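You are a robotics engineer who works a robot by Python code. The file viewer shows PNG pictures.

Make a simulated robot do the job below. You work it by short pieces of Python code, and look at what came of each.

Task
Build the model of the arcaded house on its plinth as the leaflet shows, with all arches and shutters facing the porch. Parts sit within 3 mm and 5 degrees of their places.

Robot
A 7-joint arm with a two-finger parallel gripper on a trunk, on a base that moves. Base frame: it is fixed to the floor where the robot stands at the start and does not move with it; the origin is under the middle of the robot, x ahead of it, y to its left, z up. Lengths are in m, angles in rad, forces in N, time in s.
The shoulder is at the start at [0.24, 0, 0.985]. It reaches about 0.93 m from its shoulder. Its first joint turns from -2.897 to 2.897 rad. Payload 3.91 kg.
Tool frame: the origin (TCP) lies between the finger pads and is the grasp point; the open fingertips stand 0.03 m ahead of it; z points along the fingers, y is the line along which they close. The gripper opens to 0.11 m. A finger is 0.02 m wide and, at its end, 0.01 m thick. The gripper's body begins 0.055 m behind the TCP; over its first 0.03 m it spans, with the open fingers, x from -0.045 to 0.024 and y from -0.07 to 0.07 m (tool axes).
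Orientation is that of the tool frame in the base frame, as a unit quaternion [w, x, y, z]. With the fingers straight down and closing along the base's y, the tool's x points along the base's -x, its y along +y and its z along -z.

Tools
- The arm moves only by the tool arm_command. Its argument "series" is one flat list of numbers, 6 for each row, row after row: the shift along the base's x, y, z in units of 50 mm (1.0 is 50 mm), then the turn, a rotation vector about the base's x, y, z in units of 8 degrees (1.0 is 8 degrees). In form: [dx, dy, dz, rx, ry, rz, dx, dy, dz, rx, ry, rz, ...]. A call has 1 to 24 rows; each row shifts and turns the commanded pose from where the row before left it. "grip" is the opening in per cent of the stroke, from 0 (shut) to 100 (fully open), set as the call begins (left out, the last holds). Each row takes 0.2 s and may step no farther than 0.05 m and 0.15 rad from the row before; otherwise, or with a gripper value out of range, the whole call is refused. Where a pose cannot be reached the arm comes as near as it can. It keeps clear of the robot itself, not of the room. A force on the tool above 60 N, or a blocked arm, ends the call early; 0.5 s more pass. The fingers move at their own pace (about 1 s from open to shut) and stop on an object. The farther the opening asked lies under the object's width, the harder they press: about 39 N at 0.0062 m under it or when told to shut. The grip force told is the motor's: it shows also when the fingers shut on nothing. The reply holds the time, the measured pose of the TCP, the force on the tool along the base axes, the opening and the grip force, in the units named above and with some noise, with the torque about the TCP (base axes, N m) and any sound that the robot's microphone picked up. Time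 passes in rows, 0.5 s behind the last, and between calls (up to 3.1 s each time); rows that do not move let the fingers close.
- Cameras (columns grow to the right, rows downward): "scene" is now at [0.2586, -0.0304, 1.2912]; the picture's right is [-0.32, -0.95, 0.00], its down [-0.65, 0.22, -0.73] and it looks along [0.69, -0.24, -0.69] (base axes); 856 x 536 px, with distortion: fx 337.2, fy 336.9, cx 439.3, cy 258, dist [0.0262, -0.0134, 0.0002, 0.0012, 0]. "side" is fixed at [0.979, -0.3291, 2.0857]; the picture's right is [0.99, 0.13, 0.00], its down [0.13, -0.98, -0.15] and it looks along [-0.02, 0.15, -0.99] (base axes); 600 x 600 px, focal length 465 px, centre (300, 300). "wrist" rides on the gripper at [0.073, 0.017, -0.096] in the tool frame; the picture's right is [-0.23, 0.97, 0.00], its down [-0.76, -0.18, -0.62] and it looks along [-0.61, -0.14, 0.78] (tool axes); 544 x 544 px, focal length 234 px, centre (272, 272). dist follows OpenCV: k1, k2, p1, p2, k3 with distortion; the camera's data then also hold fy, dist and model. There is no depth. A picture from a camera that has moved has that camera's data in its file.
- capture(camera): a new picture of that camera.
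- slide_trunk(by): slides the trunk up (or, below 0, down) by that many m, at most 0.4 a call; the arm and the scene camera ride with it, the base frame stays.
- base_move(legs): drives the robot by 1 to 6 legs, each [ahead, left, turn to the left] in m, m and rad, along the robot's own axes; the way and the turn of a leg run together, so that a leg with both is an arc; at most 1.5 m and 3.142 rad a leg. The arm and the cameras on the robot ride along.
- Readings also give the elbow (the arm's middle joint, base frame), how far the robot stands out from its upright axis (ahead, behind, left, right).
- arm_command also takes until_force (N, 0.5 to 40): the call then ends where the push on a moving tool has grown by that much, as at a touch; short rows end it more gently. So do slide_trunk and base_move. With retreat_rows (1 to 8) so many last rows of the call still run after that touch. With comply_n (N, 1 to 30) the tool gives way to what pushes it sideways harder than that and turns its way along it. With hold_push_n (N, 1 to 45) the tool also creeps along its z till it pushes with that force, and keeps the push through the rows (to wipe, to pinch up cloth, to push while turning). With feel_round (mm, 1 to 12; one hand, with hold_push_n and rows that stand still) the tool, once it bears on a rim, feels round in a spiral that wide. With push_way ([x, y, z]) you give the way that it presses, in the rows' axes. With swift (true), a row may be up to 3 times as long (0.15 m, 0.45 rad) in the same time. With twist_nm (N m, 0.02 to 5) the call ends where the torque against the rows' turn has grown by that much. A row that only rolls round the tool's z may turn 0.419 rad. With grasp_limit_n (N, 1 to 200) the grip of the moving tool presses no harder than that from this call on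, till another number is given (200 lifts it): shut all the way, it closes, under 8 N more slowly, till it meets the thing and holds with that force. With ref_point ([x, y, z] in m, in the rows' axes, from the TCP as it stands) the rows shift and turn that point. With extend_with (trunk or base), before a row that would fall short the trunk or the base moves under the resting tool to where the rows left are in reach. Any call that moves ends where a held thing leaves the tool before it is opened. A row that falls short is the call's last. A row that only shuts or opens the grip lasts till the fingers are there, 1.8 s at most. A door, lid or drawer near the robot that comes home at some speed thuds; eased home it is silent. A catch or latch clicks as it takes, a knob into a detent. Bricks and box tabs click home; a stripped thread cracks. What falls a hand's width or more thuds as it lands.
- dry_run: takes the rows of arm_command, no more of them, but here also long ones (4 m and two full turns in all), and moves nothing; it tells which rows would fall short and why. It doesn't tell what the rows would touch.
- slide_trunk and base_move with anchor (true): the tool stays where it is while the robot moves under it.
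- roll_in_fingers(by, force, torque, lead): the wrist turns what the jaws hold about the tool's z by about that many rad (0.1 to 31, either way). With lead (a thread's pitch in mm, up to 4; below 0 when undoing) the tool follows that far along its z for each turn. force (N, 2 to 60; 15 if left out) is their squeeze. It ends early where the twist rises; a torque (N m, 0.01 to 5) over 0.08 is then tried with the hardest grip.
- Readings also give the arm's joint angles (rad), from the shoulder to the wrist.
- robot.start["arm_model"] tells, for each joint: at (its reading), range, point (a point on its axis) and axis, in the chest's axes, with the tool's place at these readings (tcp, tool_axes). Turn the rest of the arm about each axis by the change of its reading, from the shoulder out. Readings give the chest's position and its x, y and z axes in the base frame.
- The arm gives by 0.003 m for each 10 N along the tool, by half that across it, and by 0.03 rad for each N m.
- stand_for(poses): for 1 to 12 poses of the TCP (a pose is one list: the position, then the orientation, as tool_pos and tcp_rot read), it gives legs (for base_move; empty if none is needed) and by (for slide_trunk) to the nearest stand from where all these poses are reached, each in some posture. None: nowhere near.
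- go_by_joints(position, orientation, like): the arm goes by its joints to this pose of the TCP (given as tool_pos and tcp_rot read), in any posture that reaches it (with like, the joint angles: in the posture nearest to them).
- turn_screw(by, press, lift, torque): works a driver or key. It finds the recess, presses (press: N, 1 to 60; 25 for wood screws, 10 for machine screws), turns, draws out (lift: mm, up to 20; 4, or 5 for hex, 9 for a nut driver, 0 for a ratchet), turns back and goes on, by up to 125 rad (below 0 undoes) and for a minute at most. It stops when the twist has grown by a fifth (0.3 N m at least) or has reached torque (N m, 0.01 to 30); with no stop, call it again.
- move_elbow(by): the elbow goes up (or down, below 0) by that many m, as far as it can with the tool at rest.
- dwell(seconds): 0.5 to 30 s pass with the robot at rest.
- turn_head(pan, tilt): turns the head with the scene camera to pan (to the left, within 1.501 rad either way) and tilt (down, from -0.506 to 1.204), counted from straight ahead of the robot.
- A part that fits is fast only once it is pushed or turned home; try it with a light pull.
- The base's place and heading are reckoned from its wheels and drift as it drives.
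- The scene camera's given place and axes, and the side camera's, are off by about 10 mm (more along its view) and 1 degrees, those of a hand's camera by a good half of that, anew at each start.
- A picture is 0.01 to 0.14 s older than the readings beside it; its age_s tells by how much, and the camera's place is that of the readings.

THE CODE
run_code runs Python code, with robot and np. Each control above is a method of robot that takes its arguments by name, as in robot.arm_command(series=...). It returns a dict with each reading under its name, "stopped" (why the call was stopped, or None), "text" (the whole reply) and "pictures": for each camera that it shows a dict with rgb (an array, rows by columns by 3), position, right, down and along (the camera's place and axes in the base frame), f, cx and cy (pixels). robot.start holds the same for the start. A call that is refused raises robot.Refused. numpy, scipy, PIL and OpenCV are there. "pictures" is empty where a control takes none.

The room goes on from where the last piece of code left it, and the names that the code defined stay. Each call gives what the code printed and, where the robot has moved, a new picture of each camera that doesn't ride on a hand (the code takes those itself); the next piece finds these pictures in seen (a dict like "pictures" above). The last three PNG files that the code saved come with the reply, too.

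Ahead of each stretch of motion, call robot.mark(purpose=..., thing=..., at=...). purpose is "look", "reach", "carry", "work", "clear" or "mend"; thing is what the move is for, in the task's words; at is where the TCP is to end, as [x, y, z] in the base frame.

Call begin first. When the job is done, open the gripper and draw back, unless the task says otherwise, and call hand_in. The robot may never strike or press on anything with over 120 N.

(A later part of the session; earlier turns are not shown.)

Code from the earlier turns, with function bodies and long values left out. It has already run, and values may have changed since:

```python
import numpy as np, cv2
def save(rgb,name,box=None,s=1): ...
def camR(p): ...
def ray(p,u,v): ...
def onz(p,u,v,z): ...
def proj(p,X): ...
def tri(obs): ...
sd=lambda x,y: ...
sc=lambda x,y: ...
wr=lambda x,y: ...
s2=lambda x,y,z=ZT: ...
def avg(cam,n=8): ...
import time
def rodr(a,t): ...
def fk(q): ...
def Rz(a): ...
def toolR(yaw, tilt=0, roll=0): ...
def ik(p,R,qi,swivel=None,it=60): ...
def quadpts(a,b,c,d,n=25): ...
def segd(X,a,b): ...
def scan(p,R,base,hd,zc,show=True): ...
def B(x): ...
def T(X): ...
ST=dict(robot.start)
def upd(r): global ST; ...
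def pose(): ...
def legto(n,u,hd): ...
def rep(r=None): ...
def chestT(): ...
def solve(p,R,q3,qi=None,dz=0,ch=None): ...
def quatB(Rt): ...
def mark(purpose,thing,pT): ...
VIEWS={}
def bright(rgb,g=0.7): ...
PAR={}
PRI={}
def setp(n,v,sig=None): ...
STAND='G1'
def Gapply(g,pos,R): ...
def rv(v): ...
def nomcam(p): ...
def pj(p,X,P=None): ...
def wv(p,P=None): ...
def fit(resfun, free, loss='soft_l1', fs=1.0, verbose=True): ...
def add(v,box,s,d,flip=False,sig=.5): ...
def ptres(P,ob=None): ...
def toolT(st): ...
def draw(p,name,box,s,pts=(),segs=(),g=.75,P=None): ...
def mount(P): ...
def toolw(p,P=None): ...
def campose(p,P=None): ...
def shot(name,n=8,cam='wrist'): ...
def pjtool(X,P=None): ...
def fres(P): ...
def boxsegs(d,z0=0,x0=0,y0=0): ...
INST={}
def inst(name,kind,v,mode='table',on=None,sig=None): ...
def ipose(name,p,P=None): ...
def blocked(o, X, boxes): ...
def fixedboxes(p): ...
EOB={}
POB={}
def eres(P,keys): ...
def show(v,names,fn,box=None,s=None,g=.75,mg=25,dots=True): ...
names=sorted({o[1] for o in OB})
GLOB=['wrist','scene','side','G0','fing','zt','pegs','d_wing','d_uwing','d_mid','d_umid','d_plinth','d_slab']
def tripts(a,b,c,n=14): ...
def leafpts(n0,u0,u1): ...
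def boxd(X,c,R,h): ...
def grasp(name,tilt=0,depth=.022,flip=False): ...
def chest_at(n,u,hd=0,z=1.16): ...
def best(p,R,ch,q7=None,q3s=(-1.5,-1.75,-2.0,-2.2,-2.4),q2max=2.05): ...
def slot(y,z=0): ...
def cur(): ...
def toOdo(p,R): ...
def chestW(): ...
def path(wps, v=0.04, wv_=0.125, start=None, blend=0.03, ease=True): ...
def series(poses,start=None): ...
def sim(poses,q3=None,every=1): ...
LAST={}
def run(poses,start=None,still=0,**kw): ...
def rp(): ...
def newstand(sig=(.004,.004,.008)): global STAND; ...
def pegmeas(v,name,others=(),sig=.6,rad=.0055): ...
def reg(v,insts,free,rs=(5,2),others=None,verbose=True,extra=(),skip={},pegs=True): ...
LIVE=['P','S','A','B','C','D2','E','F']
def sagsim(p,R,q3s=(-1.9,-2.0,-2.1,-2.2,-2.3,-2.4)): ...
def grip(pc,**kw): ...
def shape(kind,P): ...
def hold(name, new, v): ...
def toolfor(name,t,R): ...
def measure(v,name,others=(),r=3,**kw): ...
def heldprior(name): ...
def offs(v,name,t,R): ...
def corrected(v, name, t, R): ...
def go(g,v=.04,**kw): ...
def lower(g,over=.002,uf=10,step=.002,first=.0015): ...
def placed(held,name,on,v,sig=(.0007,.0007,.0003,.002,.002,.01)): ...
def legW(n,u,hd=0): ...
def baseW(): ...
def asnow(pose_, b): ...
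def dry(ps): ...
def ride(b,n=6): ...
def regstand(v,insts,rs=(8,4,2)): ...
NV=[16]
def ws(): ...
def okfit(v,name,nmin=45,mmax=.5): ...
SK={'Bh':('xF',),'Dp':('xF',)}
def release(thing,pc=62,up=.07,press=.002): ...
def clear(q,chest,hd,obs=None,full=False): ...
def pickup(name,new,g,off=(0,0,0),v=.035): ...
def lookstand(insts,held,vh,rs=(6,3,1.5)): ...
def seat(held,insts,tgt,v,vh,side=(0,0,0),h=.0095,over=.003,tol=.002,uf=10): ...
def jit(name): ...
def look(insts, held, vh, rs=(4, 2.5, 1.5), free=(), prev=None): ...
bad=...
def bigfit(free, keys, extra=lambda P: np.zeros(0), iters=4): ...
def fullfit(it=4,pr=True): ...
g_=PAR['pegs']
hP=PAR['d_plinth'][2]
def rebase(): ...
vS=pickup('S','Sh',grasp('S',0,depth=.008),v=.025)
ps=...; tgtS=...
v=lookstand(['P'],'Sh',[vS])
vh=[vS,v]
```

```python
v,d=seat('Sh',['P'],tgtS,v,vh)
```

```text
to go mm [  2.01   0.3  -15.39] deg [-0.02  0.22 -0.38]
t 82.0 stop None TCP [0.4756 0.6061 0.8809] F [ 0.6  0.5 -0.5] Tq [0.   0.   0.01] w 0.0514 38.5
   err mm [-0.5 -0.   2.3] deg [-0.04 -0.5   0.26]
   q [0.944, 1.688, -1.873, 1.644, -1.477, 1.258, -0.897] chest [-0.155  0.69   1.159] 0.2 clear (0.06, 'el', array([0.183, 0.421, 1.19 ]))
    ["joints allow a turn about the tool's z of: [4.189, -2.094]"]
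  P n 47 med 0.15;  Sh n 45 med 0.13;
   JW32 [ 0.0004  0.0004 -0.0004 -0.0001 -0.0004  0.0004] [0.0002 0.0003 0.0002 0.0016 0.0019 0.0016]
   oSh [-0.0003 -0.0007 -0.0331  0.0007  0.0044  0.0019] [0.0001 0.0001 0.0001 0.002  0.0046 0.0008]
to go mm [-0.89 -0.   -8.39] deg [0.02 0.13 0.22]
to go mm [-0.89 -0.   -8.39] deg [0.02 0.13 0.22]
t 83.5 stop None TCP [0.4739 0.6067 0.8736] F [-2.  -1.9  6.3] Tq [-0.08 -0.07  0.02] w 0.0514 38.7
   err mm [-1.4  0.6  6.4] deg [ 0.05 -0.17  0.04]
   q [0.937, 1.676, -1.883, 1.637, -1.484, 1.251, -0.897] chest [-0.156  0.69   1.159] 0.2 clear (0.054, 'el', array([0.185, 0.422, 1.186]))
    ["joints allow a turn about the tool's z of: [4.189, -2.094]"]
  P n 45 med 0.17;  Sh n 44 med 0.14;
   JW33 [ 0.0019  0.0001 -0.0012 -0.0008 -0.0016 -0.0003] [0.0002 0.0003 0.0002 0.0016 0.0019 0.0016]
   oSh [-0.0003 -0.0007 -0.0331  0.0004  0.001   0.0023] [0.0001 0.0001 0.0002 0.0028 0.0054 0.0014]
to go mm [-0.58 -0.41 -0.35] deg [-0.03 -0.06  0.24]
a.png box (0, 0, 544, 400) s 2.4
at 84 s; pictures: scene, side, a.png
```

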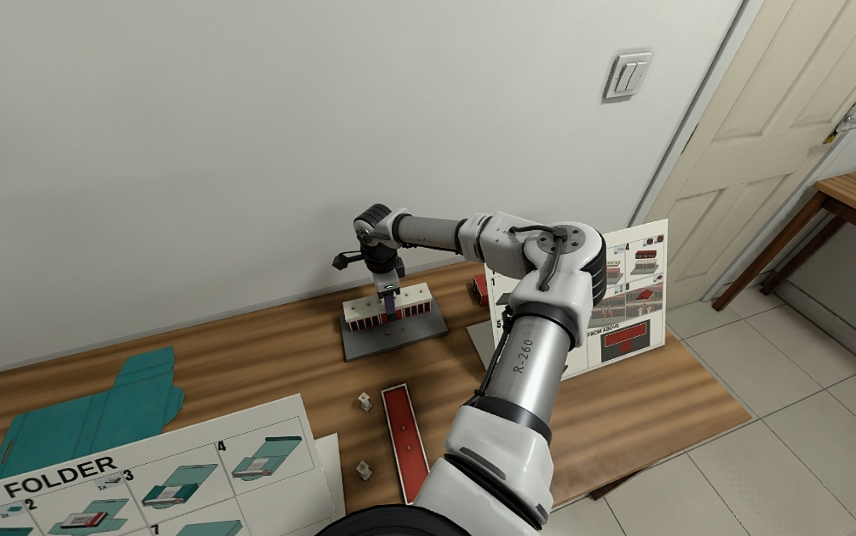

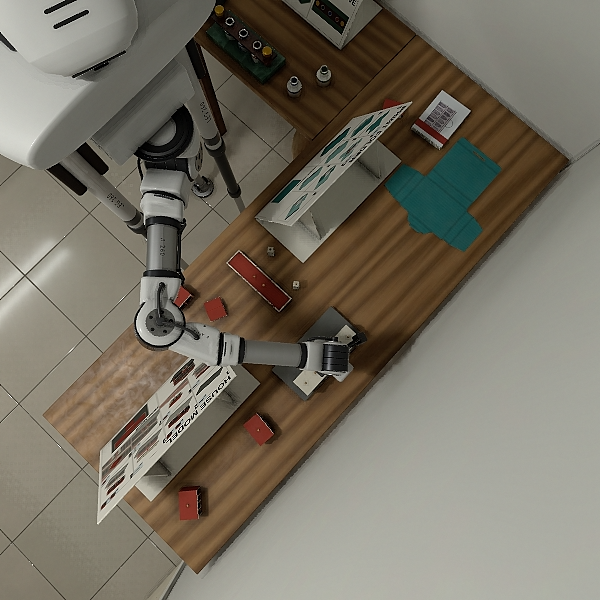

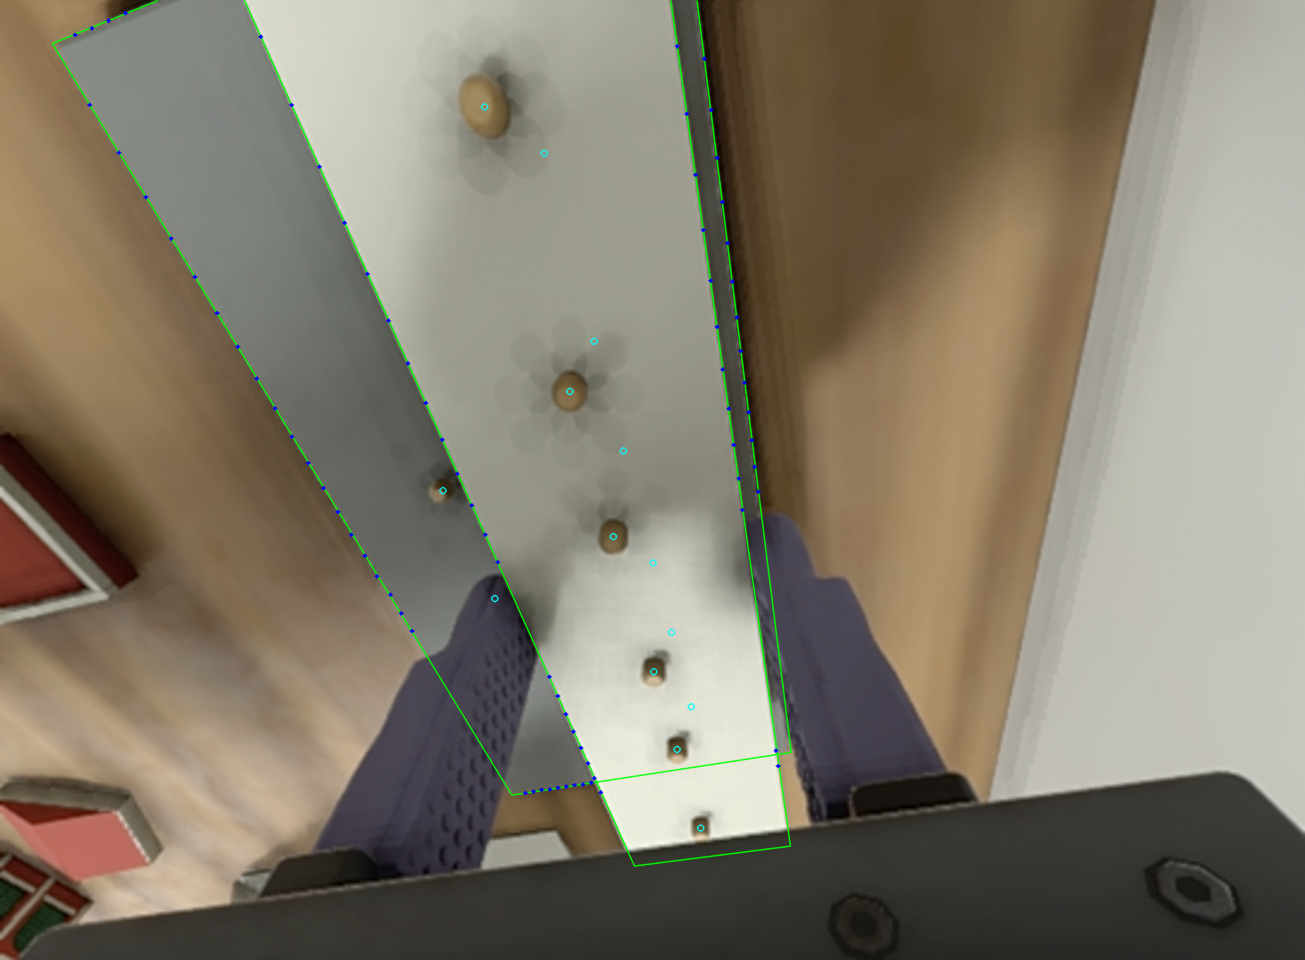

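```python
release('the floor slab',up=.085,press=0,pc=64)
placed('Sh','Sp','P',[g_[2]+.0003,.0005,hP+.045,0,0,0]);PRI['oSp'][1][5]=.005
v=ws();reg(v,['P','Sp'],['J'+v,'oSp'],others=LIVE,rs=(3,1.5),skip=SK);show(v,['P','Sp'],'a.png',(0,0,544,400),2.4)
def uslot(y,z=0):
    t,R=ipose('Sp',None);return t+R@[0,y,PAR['d_slab'][2]+z],R
for n,u,h in[(-.29,.30,0),(-.29,.38,0),(-.27,.34,0),(-.27,.42,0)]:
    ch=chest_at(n,u,np.radians(h));print('base',n,u,h)
    for tl in(8,15):
        print('  E',tl,best(*grasp('E',tl,.02),ch,q3s=(-2.25,)))
    for tl in(6,10):
        print('  C',tl,best(*grasp('C',tl,.02),ch,q3s=(-2.25,)))
    Rp=toolR(np.pi/2,np.radians(15));print('  right',best(uslot(-.064)[0]+[0,0,.025]-.03*Rp[:,2],Rp,ch,q3s=(-1.9,)))
    Rp=toolR(np.pi/2,np.radians(10));print('  left',best(uslot(.064)[0]+[0,0,.025]-.03*Rp[:,2],Rp,ch,q3s=(-1.9,)))
```

```text
t 84.2 stop None TCP [0.4729 0.6087 0.8776] F [-0.5 -1.1  0.7] Tq [-0.   -0.01  0.01] w 0.0704 0.2
   err mm [-2.5  2.6  3.5] deg [ 0.05 -0.17  0.04]
   q [0.939, 1.684, -1.878, 1.644, -1.478, 1.257, -0.892] chest [-0.156  0.69   1.159] 0.2 clear (0.058, 'el', array([0.185, 0.422, 1.189]))
    ["joints allow a turn about the tool's z of: [4.189, -2.094]"]
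t 85.4 stop None TCP [0.475  0.6052 0.9624] F [ 0.6 -0.1  0.2] Tq [-0.01 -0.03 -0.01] w 0.0704 0.1
   err mm [-0.3 -0.9  3.3] deg [ 0.1  -0.32  0.04]
   q [0.974, 1.796, -1.763, 1.665, -1.361, 1.361, -0.916] chest [-0.155  0.69   1.159] 0.2 clear (0.07, 'wall', array([0.172, 0.419, 1.233]))
    ["joints allow a turn about the tool's z of: [4.014, -2.094]"]
  P n 98 med 0.13;  Sp n 117 med 0.13;
   JW34 [ 0.0006  0.0002 -0.001  -0.0004 -0.001   0.0014] [0.0003 0.0003 0.0002 0.0015 0.0017 0.0012]
   oSp [ 0.0271  0.0006  0.0608 -0.0002  0.     -0.0031] [0.0002 0.0001 0.0002 0.0018 0.002  0.0016]
a.png box (0, 0, 544, 400) s 2.4
base -0.29 0.3 0
  E 8 (0.024, -2.25, 'wrist', array([ 0.94,  1.81, -2.25,  1.4 , -1.01,  1.06,  0.91]))
  E 15 (0.027, -2.25, 'fore', array([ 0.91,  1.76, -2.25,  1.26, -0.9 ,  1.19,  0.8 ]))
  C 6 (0.032, -2.25, 'wall', array([ 0.51,  1.87, -2.25,  1.58, -1.1 ,  0.99,  0.89]))
  C 10 (0.024, -2.25, 'wall', array([ 0.5 ,  1.84, -2.25,  1.51, -1.03,  1.06,  0.82]))
  right (0.065, -1.9, 'el', array([ 0.11,  1.7 , -1.9 ,  1.34, -1.46,  1.53, -0.37]))
  left (0.06, -1.9, 'el', array([-0.2 ,  1.65, -1.9 ,  0.98, -1.39,  1.5 , -0.42]))
base -0.29 0.38 0
  E 8 (0.018, -2.25, 'fore', array([ 0.99,  1.76, -2.25,  1.22, -0.99,  1.14,  0.71]))
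  E 15 (0.017, -2.25, 'fore', array([ 0.94,  1.7 , -2.25,  1.05, -0.9 ,  1.29,  0.61]))
  C 6 (0.032, -2.25, 'wall', array([ 0.66,  1.87, -2.25,  1.59, -1.12,  0.99,  0.76]))
  C 10 (0.024, -2.25, 'wall', array([ 0.64,  1.84, -2.25,  1.52, -1.05,  1.07,  0.69]))
  right (0.069, -1.9, 'el', array([ 0.31,  1.73, -1.9 ,  1.51, -1.49,  1.5 , -0.4 ]))
  left (0.07, -1.9, 'wall', array([ 0.03,  1.7 , -1.9 ,  1.27, -1.41,  1.46, -0.38]))
base -0.27 0.34 0
  E 8 (0.023, -2.25, 'wrist', array([ 1.02,  1.82, -2.25,  1.41, -1.02,  1.06,  0.84]))
  E 15 (0.026, -2.25, 'fore', array([ 0.98,  1.76, -2.25,  1.26, -0.91,  1.2 ,  0.73]))
  C 6 (0.032, -2.25, 'wall', array([ 0.62,  1.89, -2.25,  1.67, -1.14,  0.96,  0.87]))
  C 10 (0.024, -2.25, 'wall', array([ 0.6 ,  1.87, -2.25,  1.61, -1.06,  1.03,  0.8 ]))
  right (0.07, -1.9, 'wall', array([ 0.23,  1.73, -1.9 ,  1.52, -1.47,  1.5 , -0.32]))
  left (0.07, -1.9, 'wall', array([-0.05,  1.69, -1.9 ,  1.23, -1.4 ,  1.47, -0.33]))
base -0.27 0.42 0
  E 8 (0.017, -2.25, 'fore', array([ 1.06,  1.76, -2.25,  1.19, -1.  ,  1.15,  0.64]))
  E 15 (0.016, -2.25, 'fore', array([ 1.  ,  1.69, -2.25,  1.02, -0.91,  1.31,  0.53]))
  C 6 (0.032, -2.25, 'wall', array([ 0.77,  1.89, -2.25,  1.65, -1.14,  0.98,  0.72]))
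  C 10 (0.024, -2.25, 'wall', array([ 0.74,  1.86, -2.25,  1.59, -1.08,  1.05,  0.66]))
  right (0.07, -1.9, 'wall', array([ 0.43,  1.76, -1.9 ,  1.66, -1.51,  1.47, -0.38]))
  left (0.07, -1.9, 'wall', array([ 0.16,  1.73, -1.9 ,  1.45, -1.42,  1.43, -0.32]))
at 85 s; pictures: scene, side, a.png
```

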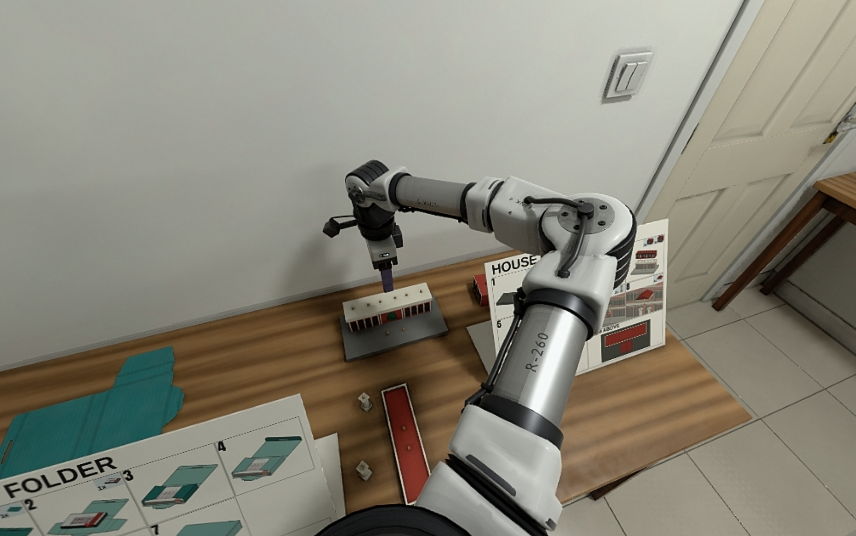

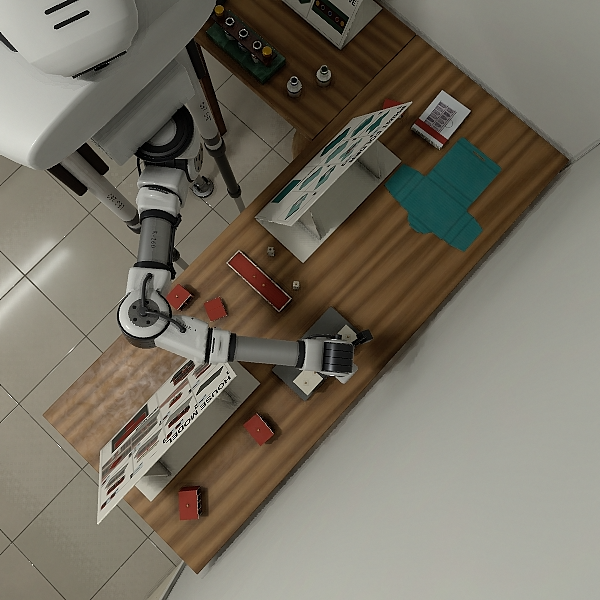

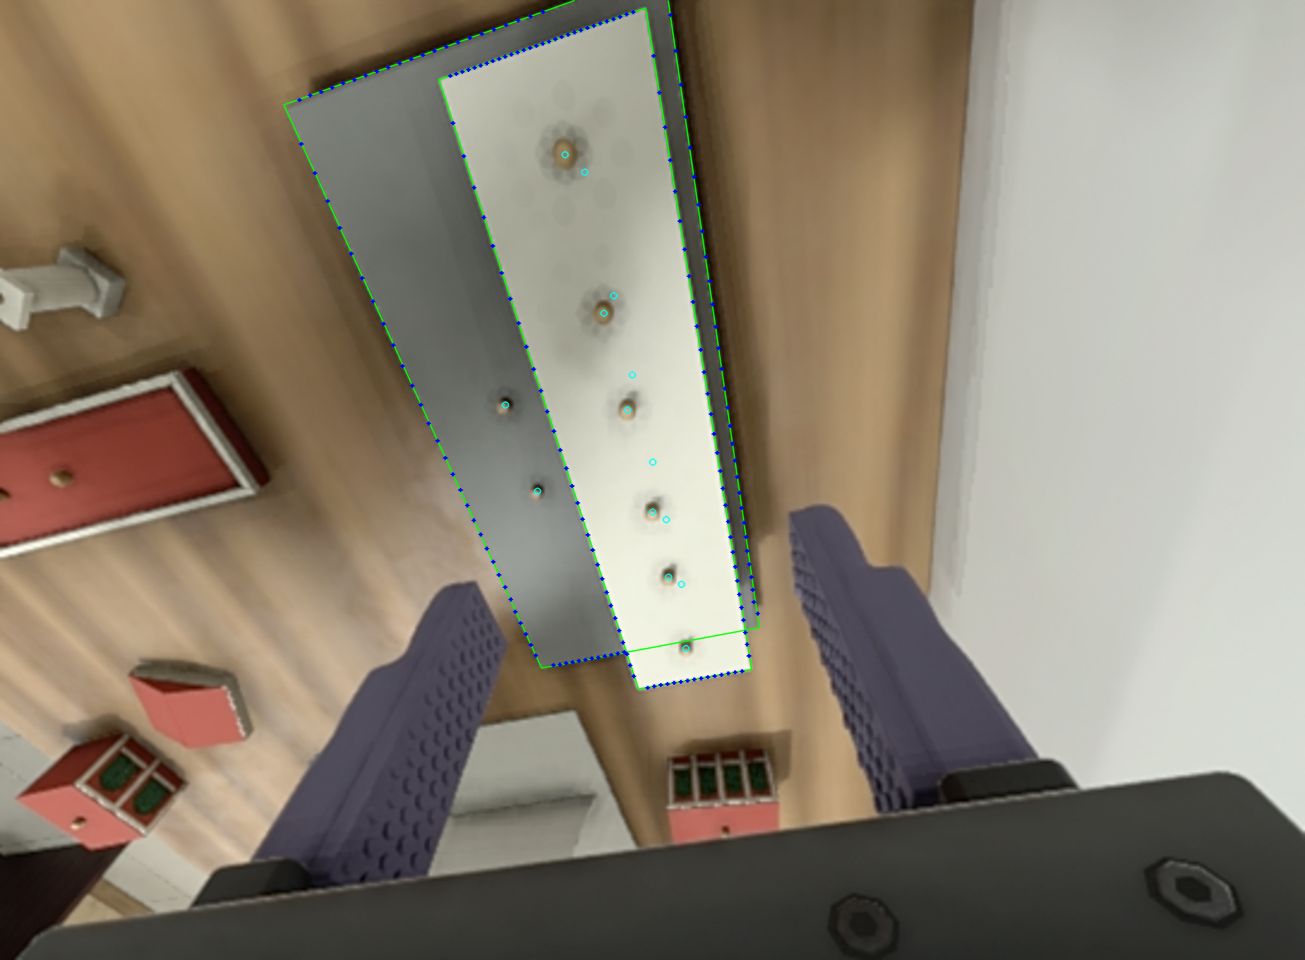

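```python
b=(-.28,.30,0.)
print(ride(b,10))
pE,RE=grasp('E',12,.018)
mark('reach','the first shutter wing',pE)
if min(x[0] for x in ride(b,10))>.03:
    r=upd(robot.base_move(legs=[legW(*b)]));newstand((.008,.008,.012));LAST['goal']=cur();rp()
    v=ws();show(v,['C','E'],'a.png',(0,0,544,400),2.4)
```

```text
[(0.068, 'wall'), (0.066, 'wall'), (0.064, 'wall'), (0.061, 'body'), (0.061, 'wall'), (0.059, 'wall'), (0.057, 'wall'), (0.055, 'wall'), (0.053, 'wall'), (0.052, 'wall'), (0.05, 'wall')]
t 88.8 stop None TCP [0.4867 0.2122 0.9617] F [-0.4  0.4 -0.4] Tq [ 0.01 -0.03  0.03] w 0.0704 0.0
   err mm [0. 0. 0.] deg [0. 0. 0.]
   q [0.972, 1.796, -1.763, 1.663, -1.361, 1.361, -0.918] chest [-0.143  0.297  1.16 ] -0.0 clear (0.054, 'wall', array([0.184, 0.025, 1.234]))
a.png box (0, 0, 544, 400) s 2.4
at 89 s; pictures: scene, side, a.png
```

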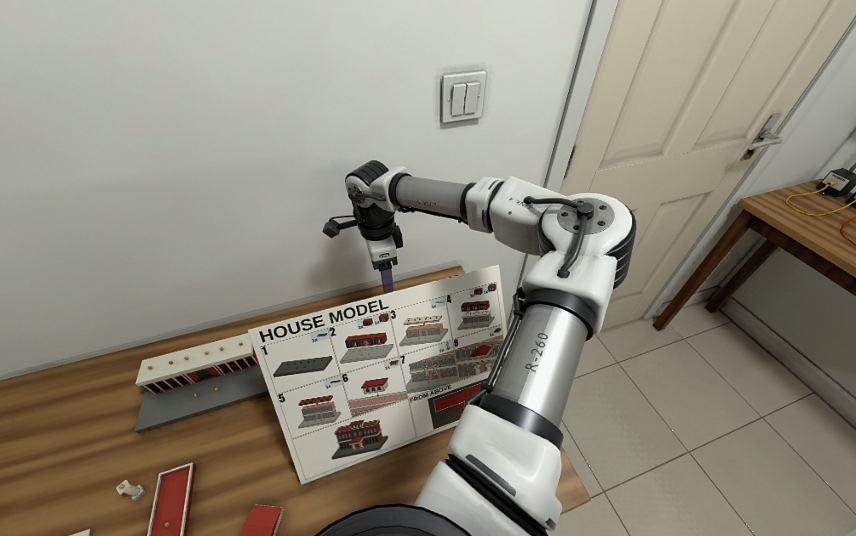

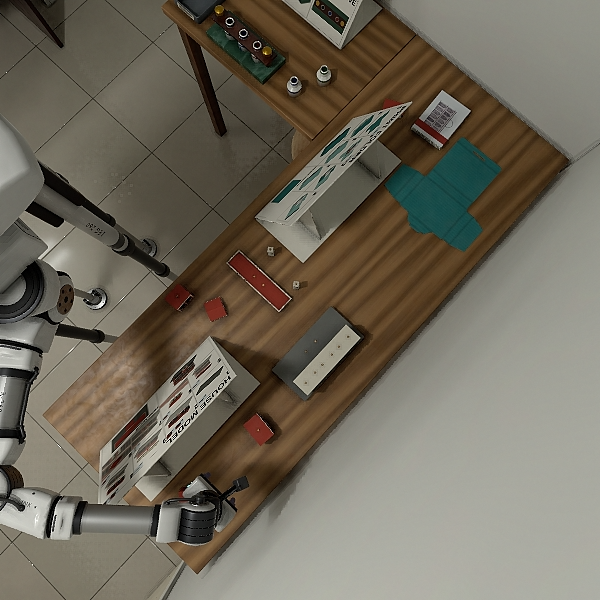

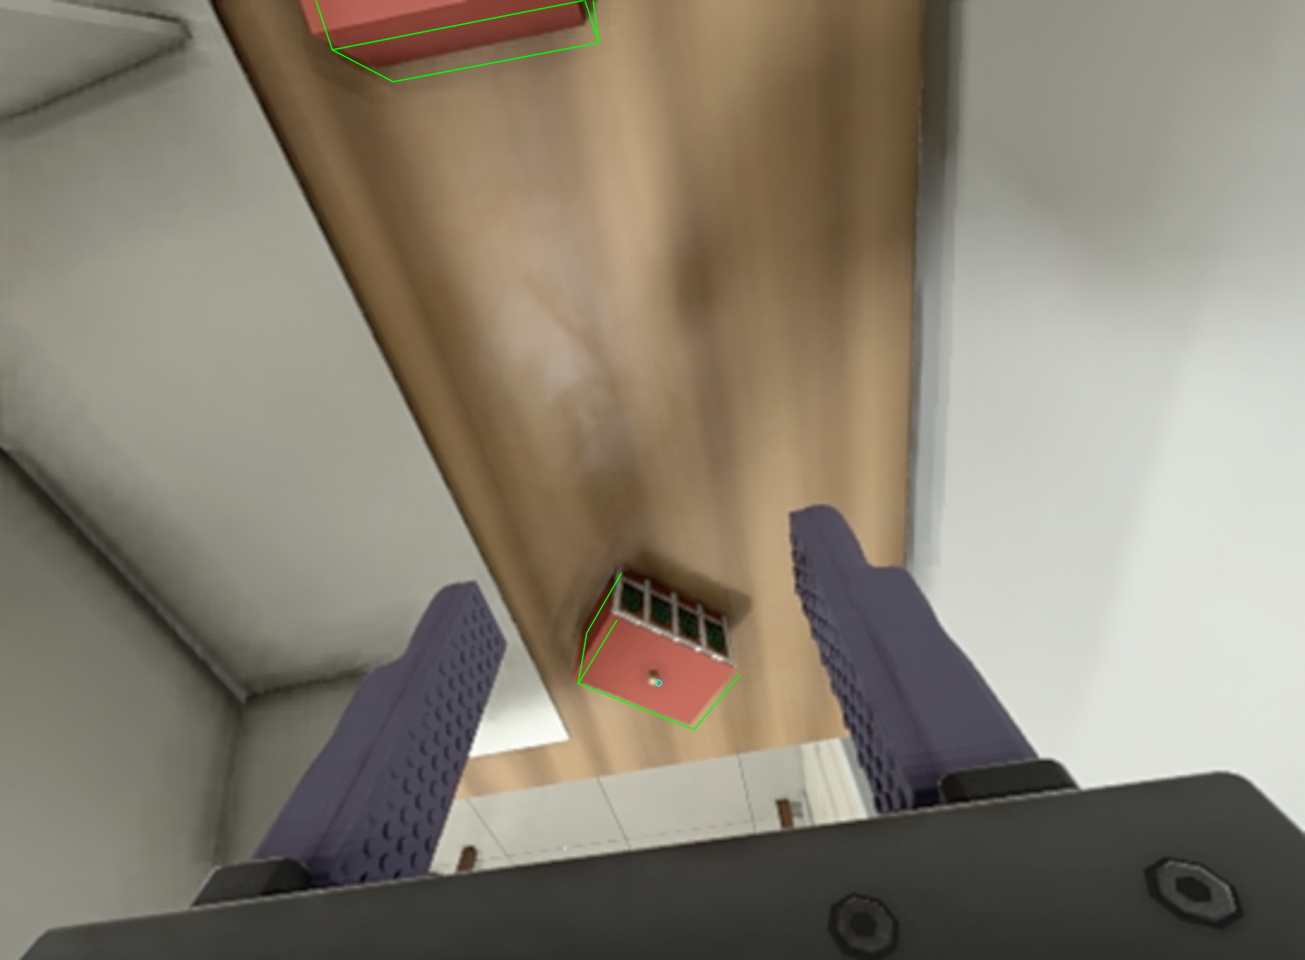

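```python
PAR[STAND][:2]+=[.003,-.003]
regstand(v,['C','E'],rs=(6,4,2));show(v,['C','E'],'a.png',(100,0,400,330),3)
pE,RE=grasp('E',12,.018);hE=pE-.045*RE[:,2]
ps=path([(np.array([.465,.16,.945]),toolR(np.radians(25),np.radians(2))),(np.array([.468,.10,.915]),toolR(np.radians(-30),np.radians(8))),(hE,RE)],v=.045,wv_=.145,start=LAST['goal'])
sim(ps,q3=-1.75,every=2);sim(ps[-3:],q3=-1.9);sagsim(pE,RE,q3s=(-2.2,-2.3,-2.4));print(len(ps),dry(ps))
```

```text
C n 56 med 0.19;  E n 55 med 0.11;
   G6 [ 0.0045 -0.0117 -0.0204] [0.0013 0.0009 0.0023]
   JW35 [ 0.0001 -0.     -0.0004 -0.0012  0.0005 -0.0003] [0.0008 0.0008 0.0003 0.0018 0.0019 0.002 ]
a.png box (100, 0, 400, 330) s 3
0 [0.485 0.209 0.961] [ 0.98  1.78 -1.75  1.68 -1.37  1.37 -0.85]  (0.055, 'wall', array([0.183, 0.02 , 1.23 ]))
2 [0.48  0.197 0.957] [ 1.01  1.77 -1.75  1.69 -1.39  1.38 -0.6 ]  (0.049, 'body', array([0.177, 0.014, 1.227]))
4 [0.475 0.184 0.953] [ 1.03  1.76 -1.75  1.7  -1.4   1.39 -0.34]  (0.04, 'body', array([0.17 , 0.008, 1.223]))
6 [0.47  0.171 0.949] [ 1.06  1.75 -1.75  1.7  -1.41  1.4  -0.08]  (0.039, 'body', array([0.163, 0.002, 1.219]))
8 [0.465 0.158 0.944] [ 1.08  1.74 -1.75  1.69 -1.41  1.41  0.17]  (0.041, 'wall', array([ 0.157, -0.003,  1.213]))
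10 [0.466 0.14  0.935] [ 1.09  1.7  -1.75  1.64 -1.41  1.44  0.39]  (0.034, 'wall', array([ 0.155, -0.006,  1.202]))
12 [0.467 0.123 0.926] [ 1.1   1.67 -1.75  1.58 -1.4   1.47  0.61]  (0.036, 'wall', array([ 0.153, -0.008,  1.191]))
14 [0.468 0.105 0.917] [ 1.11  1.64 -1.75  1.52 -1.39  1.48  0.82]  (0.046, 'wall', array([ 0.15 , -0.011,  1.18 ]))
16 [0.474 0.087 0.886] [ 1.09  1.56 -1.75  1.39 -1.38  1.5   0.97]  (0.025, 'fore', array([ 0.155, -0.008,  1.15 ]))
17 [0.475 0.083 0.879] [ 1.09  1.54 -1.75  1.37 -1.38  1.5   0.99]  (0.018, 'fore', array([ 0.156, -0.007,  1.144]))
0 [0.47  0.096 0.905] [ 1.07  1.74 -1.9   1.47 -1.23  1.36  0.88]  (0.051, 'wall', array([ 0.159, -0.002,  1.208]))
1 [0.474 0.087 0.886] [ 1.06  1.68 -1.9   1.39 -1.23  1.38  0.94]  (0.042, 'fore', array([ 0.163, -0.002,  1.188]))
2 [0.475 0.083 0.879] [ 1.06  1.66 -1.9   1.37 -1.23  1.39  0.96]  (0.036, 'fore', array([ 0.164, -0.002,  1.181]))
-2.2 True [ 0.96  1.78 -2.2   1.37 -1.    1.14  0.88] {'up': 0.174, 'el': 0.054, 'fore': 0.027, 'wrist': 0.031, 'neck': 0.107, 'body': 0.07, 'cam': 0.158, 'fing': 0.058, 'wall': 0.054}
-2.3 True [ 0.91  1.83 -2.3   1.37 -0.89  1.08  0.84] {'up': 0.181, 'el': 0.065, 'fore': 0.035, 'wrist': 0.035, 'neck': 0.107, 'body': 0.07, 'cam': 0.158, 'fing': 0.058, 'wall': 0.054}
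-2.4 True [ 0.86  1.88 -2.4   1.37 -0.78  1.03  0.78] {'up': 0.187, 'el': 0.074, 'fore': 0.042, 'wrist': 0.039, 'neck': 0.107, 'body': 0.07, 'cam': 0.158, 'fing': 0.058, 'wall': 0.054}
18 every row is in reach
at 89 s; pictures: scene, side, a.png
```

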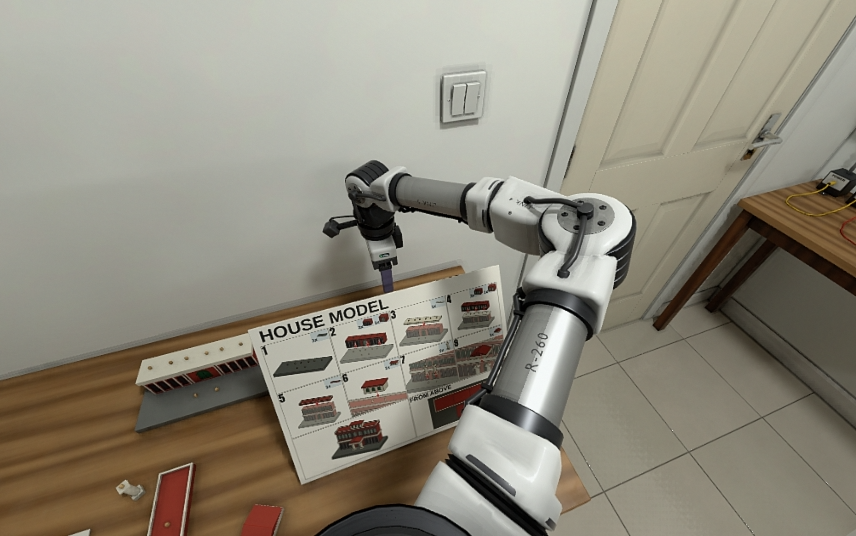

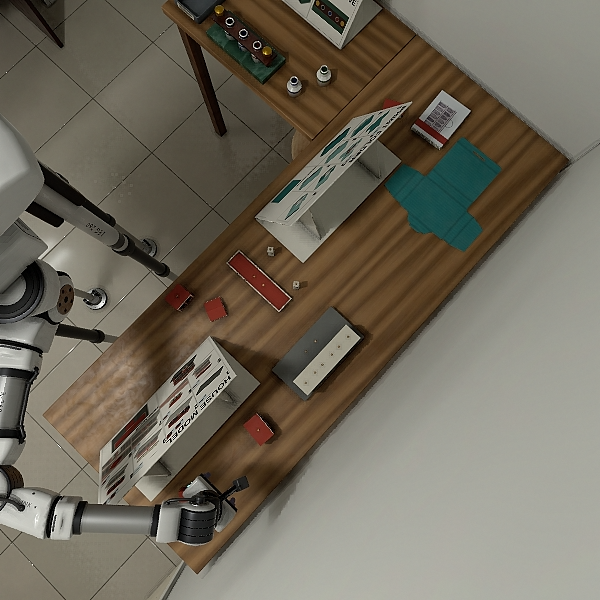

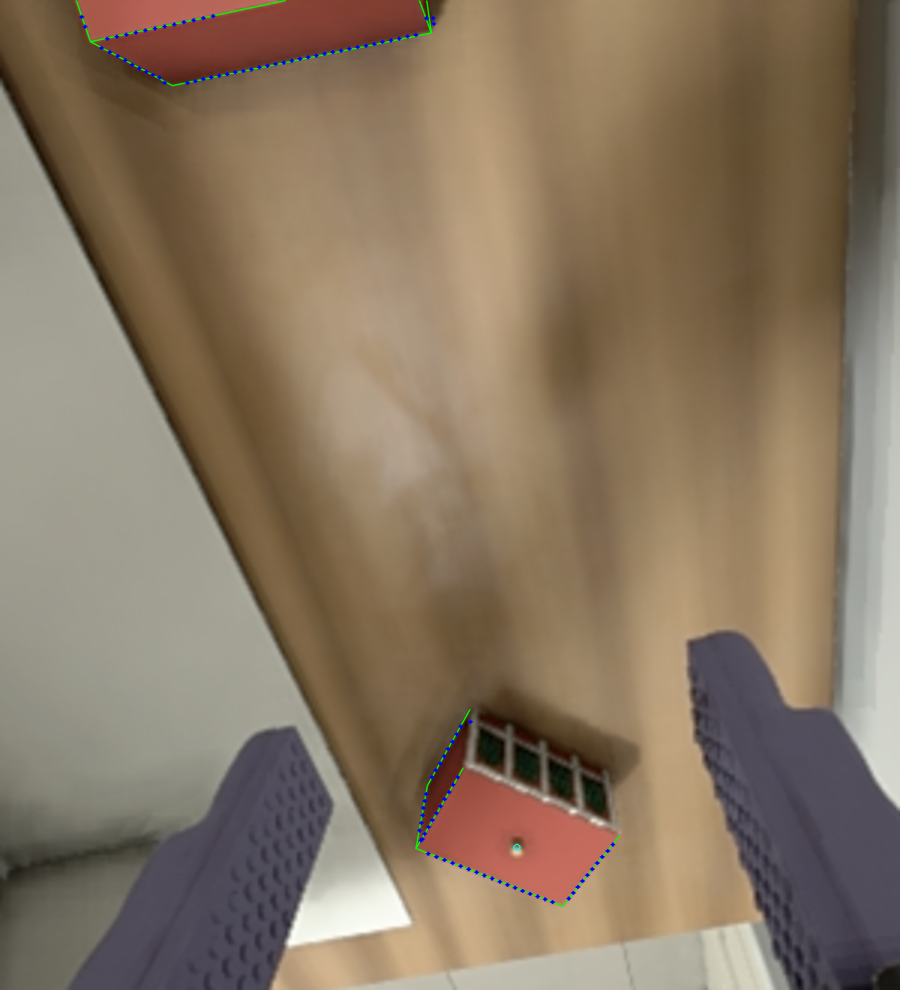

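```python
def raise_elbow(q3=-2.45):
    p,R=cur();qh=solve(p,R,q3,ch=chestW());dz=qh[2][2][2]-ST['elbow'][2];print('elbow by',dz,qh[0].round(2))
    r=upd(robot.move_elbow(by=float(dz)));rp()
hE=pE-.06*RE[:,2]
ps=path([(np.array([.468,.16,.945]),toolR(np.radians(25),np.radians(2))),(np.array([.47,.10,.92]),toolR(np.radians(-30),np.radians(8))),(hE,RE)],v=.045,wv_=.145,start=LAST['goal'])
run(ps,start=LAST['goal'],grip=62)
raise_elbow()
v=ws();reg(v,['E'],['oE','J'+v],others=LIVE,rs=(5,2),skip=SK);show(v,['E'],'a.png',(0,0,544,400),2.4)
```

```text
t 92.9 stop None TCP [0.4817 0.0766 0.8923] F [-0.8  0.2  0.4] Tq [-0.01 -0.01  0.  ] w 0.0687 0.0
   err mm [ 4.1 -4.8 -1.1] deg [0.05 0.33 0.08]
   q [1.011, 1.751, -1.998, 1.321, -1.1, 1.346, 0.897] chest [-0.14   0.299  1.159] -0.4 clear (0.038, 'wall', array([0.175, 0.012, 1.21 ]))
    ["joints allow a turn about the tool's z of: [2.269, -3.84]"]
elbow by 0.07319999999999993 [ 0.82  1.99 -2.45  1.32 -0.63  1.11  0.69]
t 94.0 stop None TCP [0.4817 0.0774 0.8937] F [-0.1  0.8 -0.3] Tq [ 0.01 -0.04  0.  ] w 0.0687 0.1
   err mm [ 4.1 -3.9  0.3] deg [-0.05  0.32  0.25]
   q [0.815, 1.997, -2.459, 1.326, -0.625, 1.107, 0.684] chest [-0.14  0.3   1.16] -0.4 clear (0.039, 'wall', array([0.207, 0.066, 1.284]))
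  E n 102 med 0.13;
   oE [0.4638 0.0922 3.9766] [0.0008 0.0008 0.0043]
   JW36 [ 0.      0.     -0.0008 -0.0002 -0.0004 -0.    ] [0.0008 0.0008 0.0004 0.0019 0.0019 0.002 ]
a.png box (0, 0, 544, 400) s 2.4
at 94 s; pictures: scene, side, a.png
```

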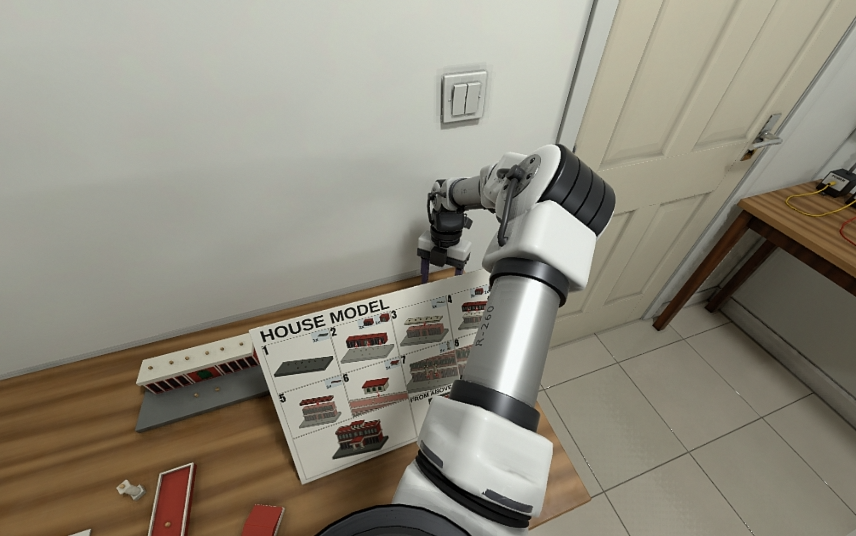

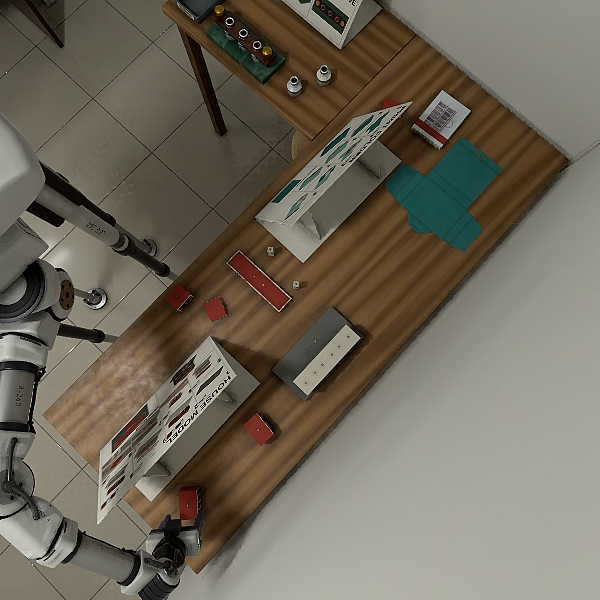

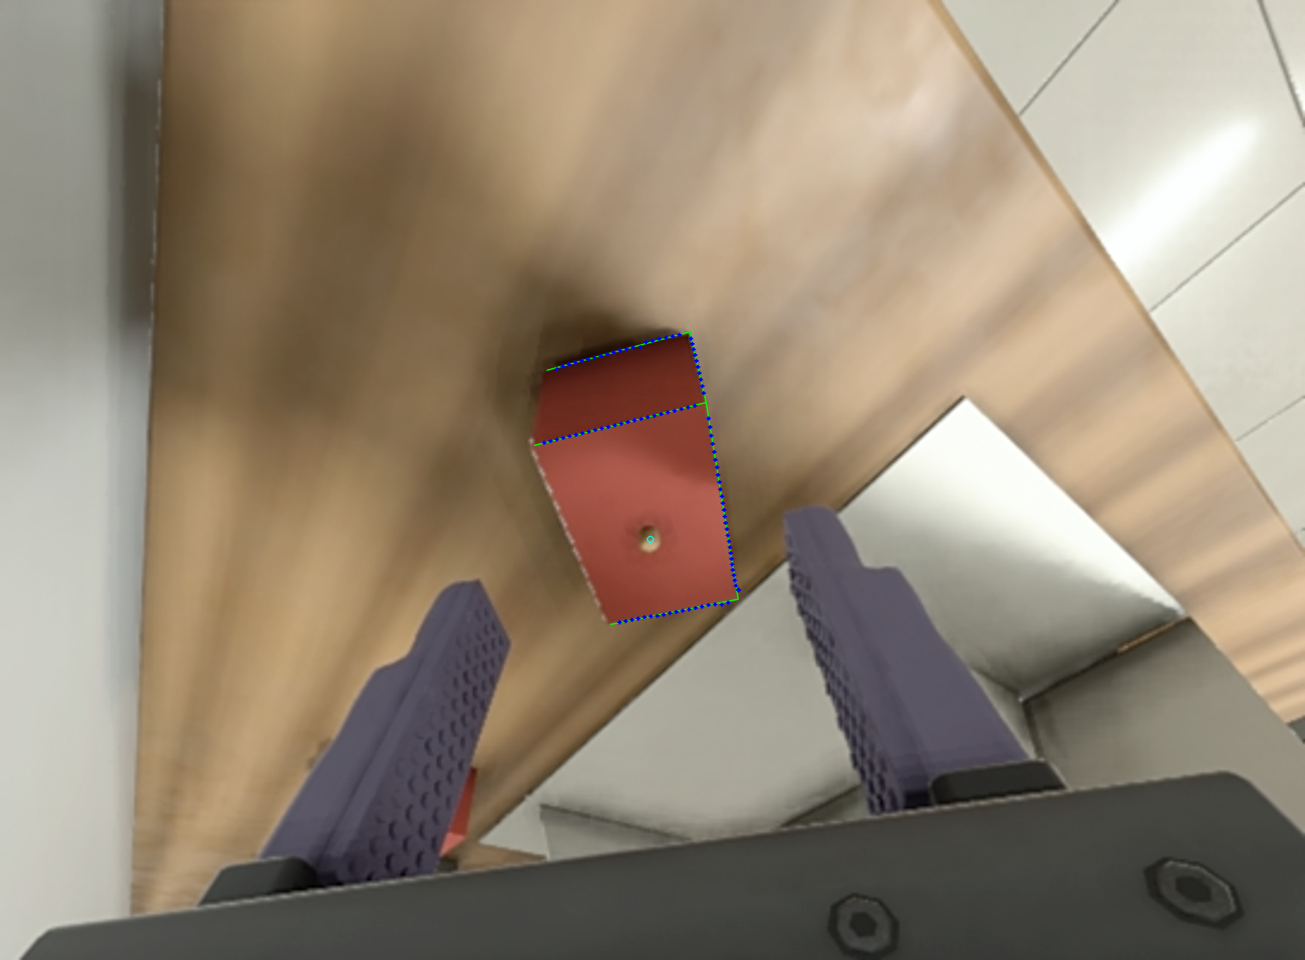

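```python
PAR['d_uwing']=np.array([.046,.07,.045]);PAR['d_umid']=np.array([.046,.056,.045])
vE=pickup('E','Eh',grasp('E',12,.018),v=.045)
if vE:
    show(vE,['Eh'],'a.png',mg=40)
    tgtE=lambda:uslot(-.0637)
    t,R=tgtE();pH,RH=toolfor('Eh',t+[0,0,.024],R);p0,R0_=LAST['goal']
    ps=path([(p0+[0,0,.075],R0_),(np.array([.46,.20,.94]),toolR(np.radians(0),np.radians(6))),(np.array([.465,.36,.955]),toolR(np.radians(52),np.radians(9))),(pH+[0,-.03,.02],RH),(pH,RH)],v=.045,wv_=.145,start=LAST['goal'])
    sim(ps,q3=-1.9,every=2);print(len(ps),dry(ps))
```

```text
t 95.1 stop None TCP [0.4692 0.0876 0.8351] F [ 0.2 -0.2  0.1] Tq [ 0.02 -0.02  0.01] w 0.0687 0.1
   err mm [ 0.8 -0.5  0.3] deg [-0.09 -0.12 -0.14]
   q [0.906, 1.834, -2.307, 1.367, -0.892, 1.082, 0.829] chest [-0.14   0.299  1.16 ] -0.4 clear (0.035, 'fore', array([0.197, 0.034, 1.231]))
    ["joints allow a turn about the tool's z of: [2.269, -3.84]"]
t 96.4 stop None TCP [0.4693 0.0878 0.8351] F [ 0.7 -0.3  0.2] Tq [ 0.01 -0.01 -0.02] w 0.045 38.3
   err mm [ 0.9 -0.3  0.3] deg [-0.08 -0.13  0.02]
   q [0.908, 1.833, -2.306, 1.368, -0.888, 1.08, 0.826] chest [-0.14   0.299  1.16 ] -0.4 clear (0.035, 'fore', array([0.197, 0.034, 1.231]))
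    ['mean force: [-0.08, 0.08, 0.0]', "joints allow a turn about the tool's z of: [2.269, -3.84]"]
pad prior [-0.      0.0005  0.0004]
  Eh n 85 med 0.09;
   oEh [-0.0003 -0.0066 -0.0565  0.0002  0.0019  0.0008] [0.0002 0.0002 0.0002 0.0031 0.0038 0.0041]
a.png box (150, 109, 357, 350) s 4
0 [0.468 0.088 0.849] [ 1.07  1.6  -1.9   1.38 -1.3   1.37  0.97]  (0.008, 'fore', array([ 0.161, -0.003,  1.159]))
2 [0.468 0.1   0.912] [ 1.07  1.75 -1.9   1.45 -1.18  1.38  0.93]  (0.054, 'body', array([0.159, 0.001, 1.212]))
4 [0.464 0.143 0.925] [ 1.03  1.8  -1.9   1.57 -1.2   1.35  0.79]  (0.043, 'wall', array([0.168, 0.011, 1.232]))
6 [0.461 0.187 0.936] [ 0.98  1.86 -1.9   1.66 -1.22  1.32  0.64]  (0.038, 'wall', array([0.18 , 0.025, 1.252]))
8 [0.461 0.236 0.943] [ 0.89  1.89 -1.9   1.7  -1.23  1.32  0.48]  (0.036, 'wall', array([0.201, 0.048, 1.262]))
10 [0.463 0.287 0.948] [ 0.78  1.9  -1.9   1.71 -1.23  1.34  0.31]  (0.04, 'wall', array([0.226, 0.077, 1.267]))
12 [0.464 0.338 0.953] [ 0.67  1.91 -1.9   1.7  -1.24  1.37  0.13]  (0.038, 'body', array([0.25 , 0.11 , 1.269]))
14 [0.467 0.4   0.954] [ 0.52  1.9  -1.9   1.65 -1.27  1.4  -0.05]  (0.039, 'body', array([0.276, 0.155, 1.265]))
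16 [0.472 0.47  0.951] [ 0.34  1.86 -1.9   1.57 -1.31  1.44 -0.23]  (0.048, 'body', array([0.299, 0.211, 1.253]))
18 [0.475 0.537 0.937] [ 0.17  1.8  -1.9   1.44 -1.37  1.48 -0.36]  (0.069, 'wall', array([0.314, 0.269, 1.23 ]))
19 [0.475 0.549 0.929] [ 0.14  1.77 -1.9   1.41 -1.38  1.48 -0.35]  (0.069, 'wall', array([0.316, 0.28 , 1.222]))
20 every row is in reach
at 96 s; pictures: scene, side, a.png
```

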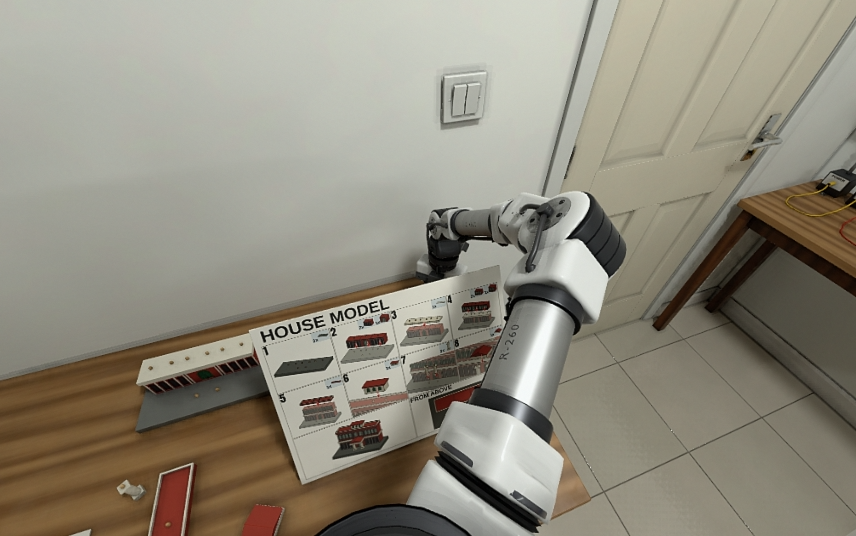

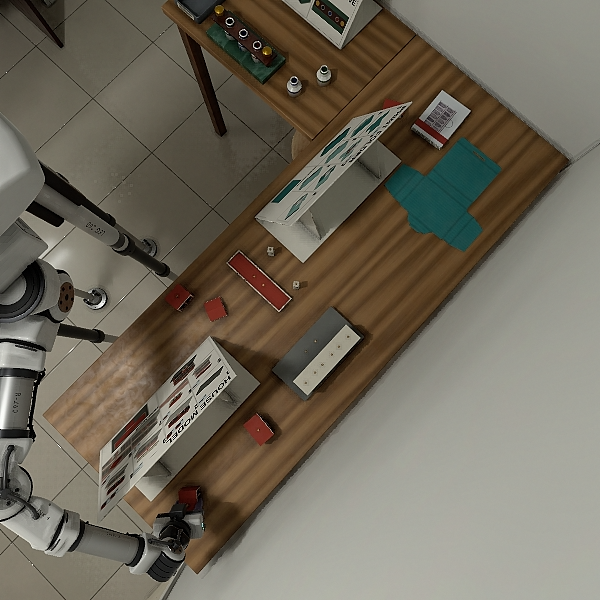

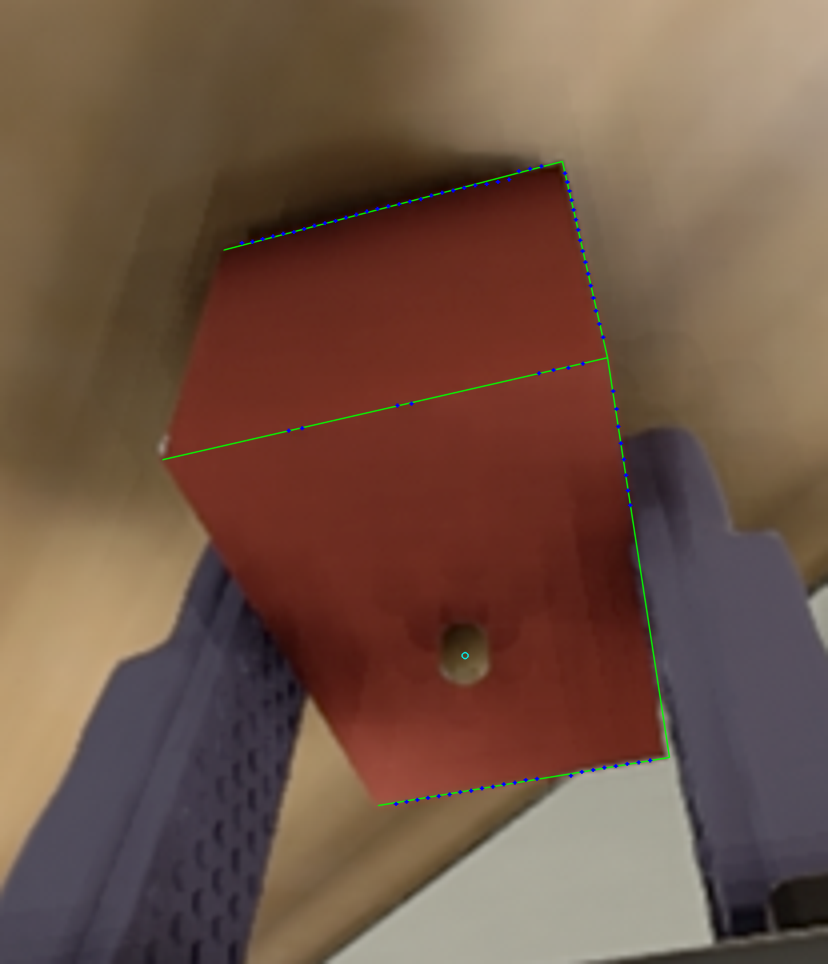

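```python
mark('carry','the first shutter wing',toolfor('Eh',*tgtE())[0])
run(ps,start=LAST['goal'])
v=lookstand(['P','Sp'],'Eh',[vE],rs=(8,4,1.5));vh=[vE,v];VIEWS[v]['cmd']=LAST['goal']
offs(v,'Eh',*tgtE());show(v,['P','Sp','Eh'],'a.png',(0,0,544,400),2.4)
```

```text
t 100.9 stop None TCP [0.4725 0.5487 0.9292] F [-0.4 -0.3 -2. ] Tq [ 0.01 -0.    0.01] w 0.045 38.5
   err mm [-2.4 -0.2  0. ] deg [ 0.06  0.02 -0.22]
   q [0.143, 1.768, -1.888, 1.421, -1.391, 1.485, -0.342] chest [-0.14   0.299  1.159] -0.4 clear (0.072, 'wall', array([0.316, 0.279, 1.219]))
    ["joints allow a turn about the tool's z of: [3.491, -2.618]"]
  P n 40 med 0.12;  Sp n 31 med 0.1;  Eh n 109 med 0.08;
   G6 [ 0.0035 -0.0102 -0.0192] [0.0008 0.0008 0.0025]
   JW38 [-0.0001  0.0001 -0.0008  0.0002 -0.0013  0.0002] [0.0008 0.0008 0.0003 0.0018 0.0014 0.0019]
   oEh [-0.0003 -0.0064 -0.0563  0.0012  0.0004  0.0001] [0.0002 0.0002 0.0002 0.0018 0.0031 0.0034]
to go mm [  3.27  -1.52 -23.32] deg [-0.12  0.14  0.18]
a.png box (0, 0, 544, 400) s 2.4
at 101 s; pictures: scene, side, a.png
```

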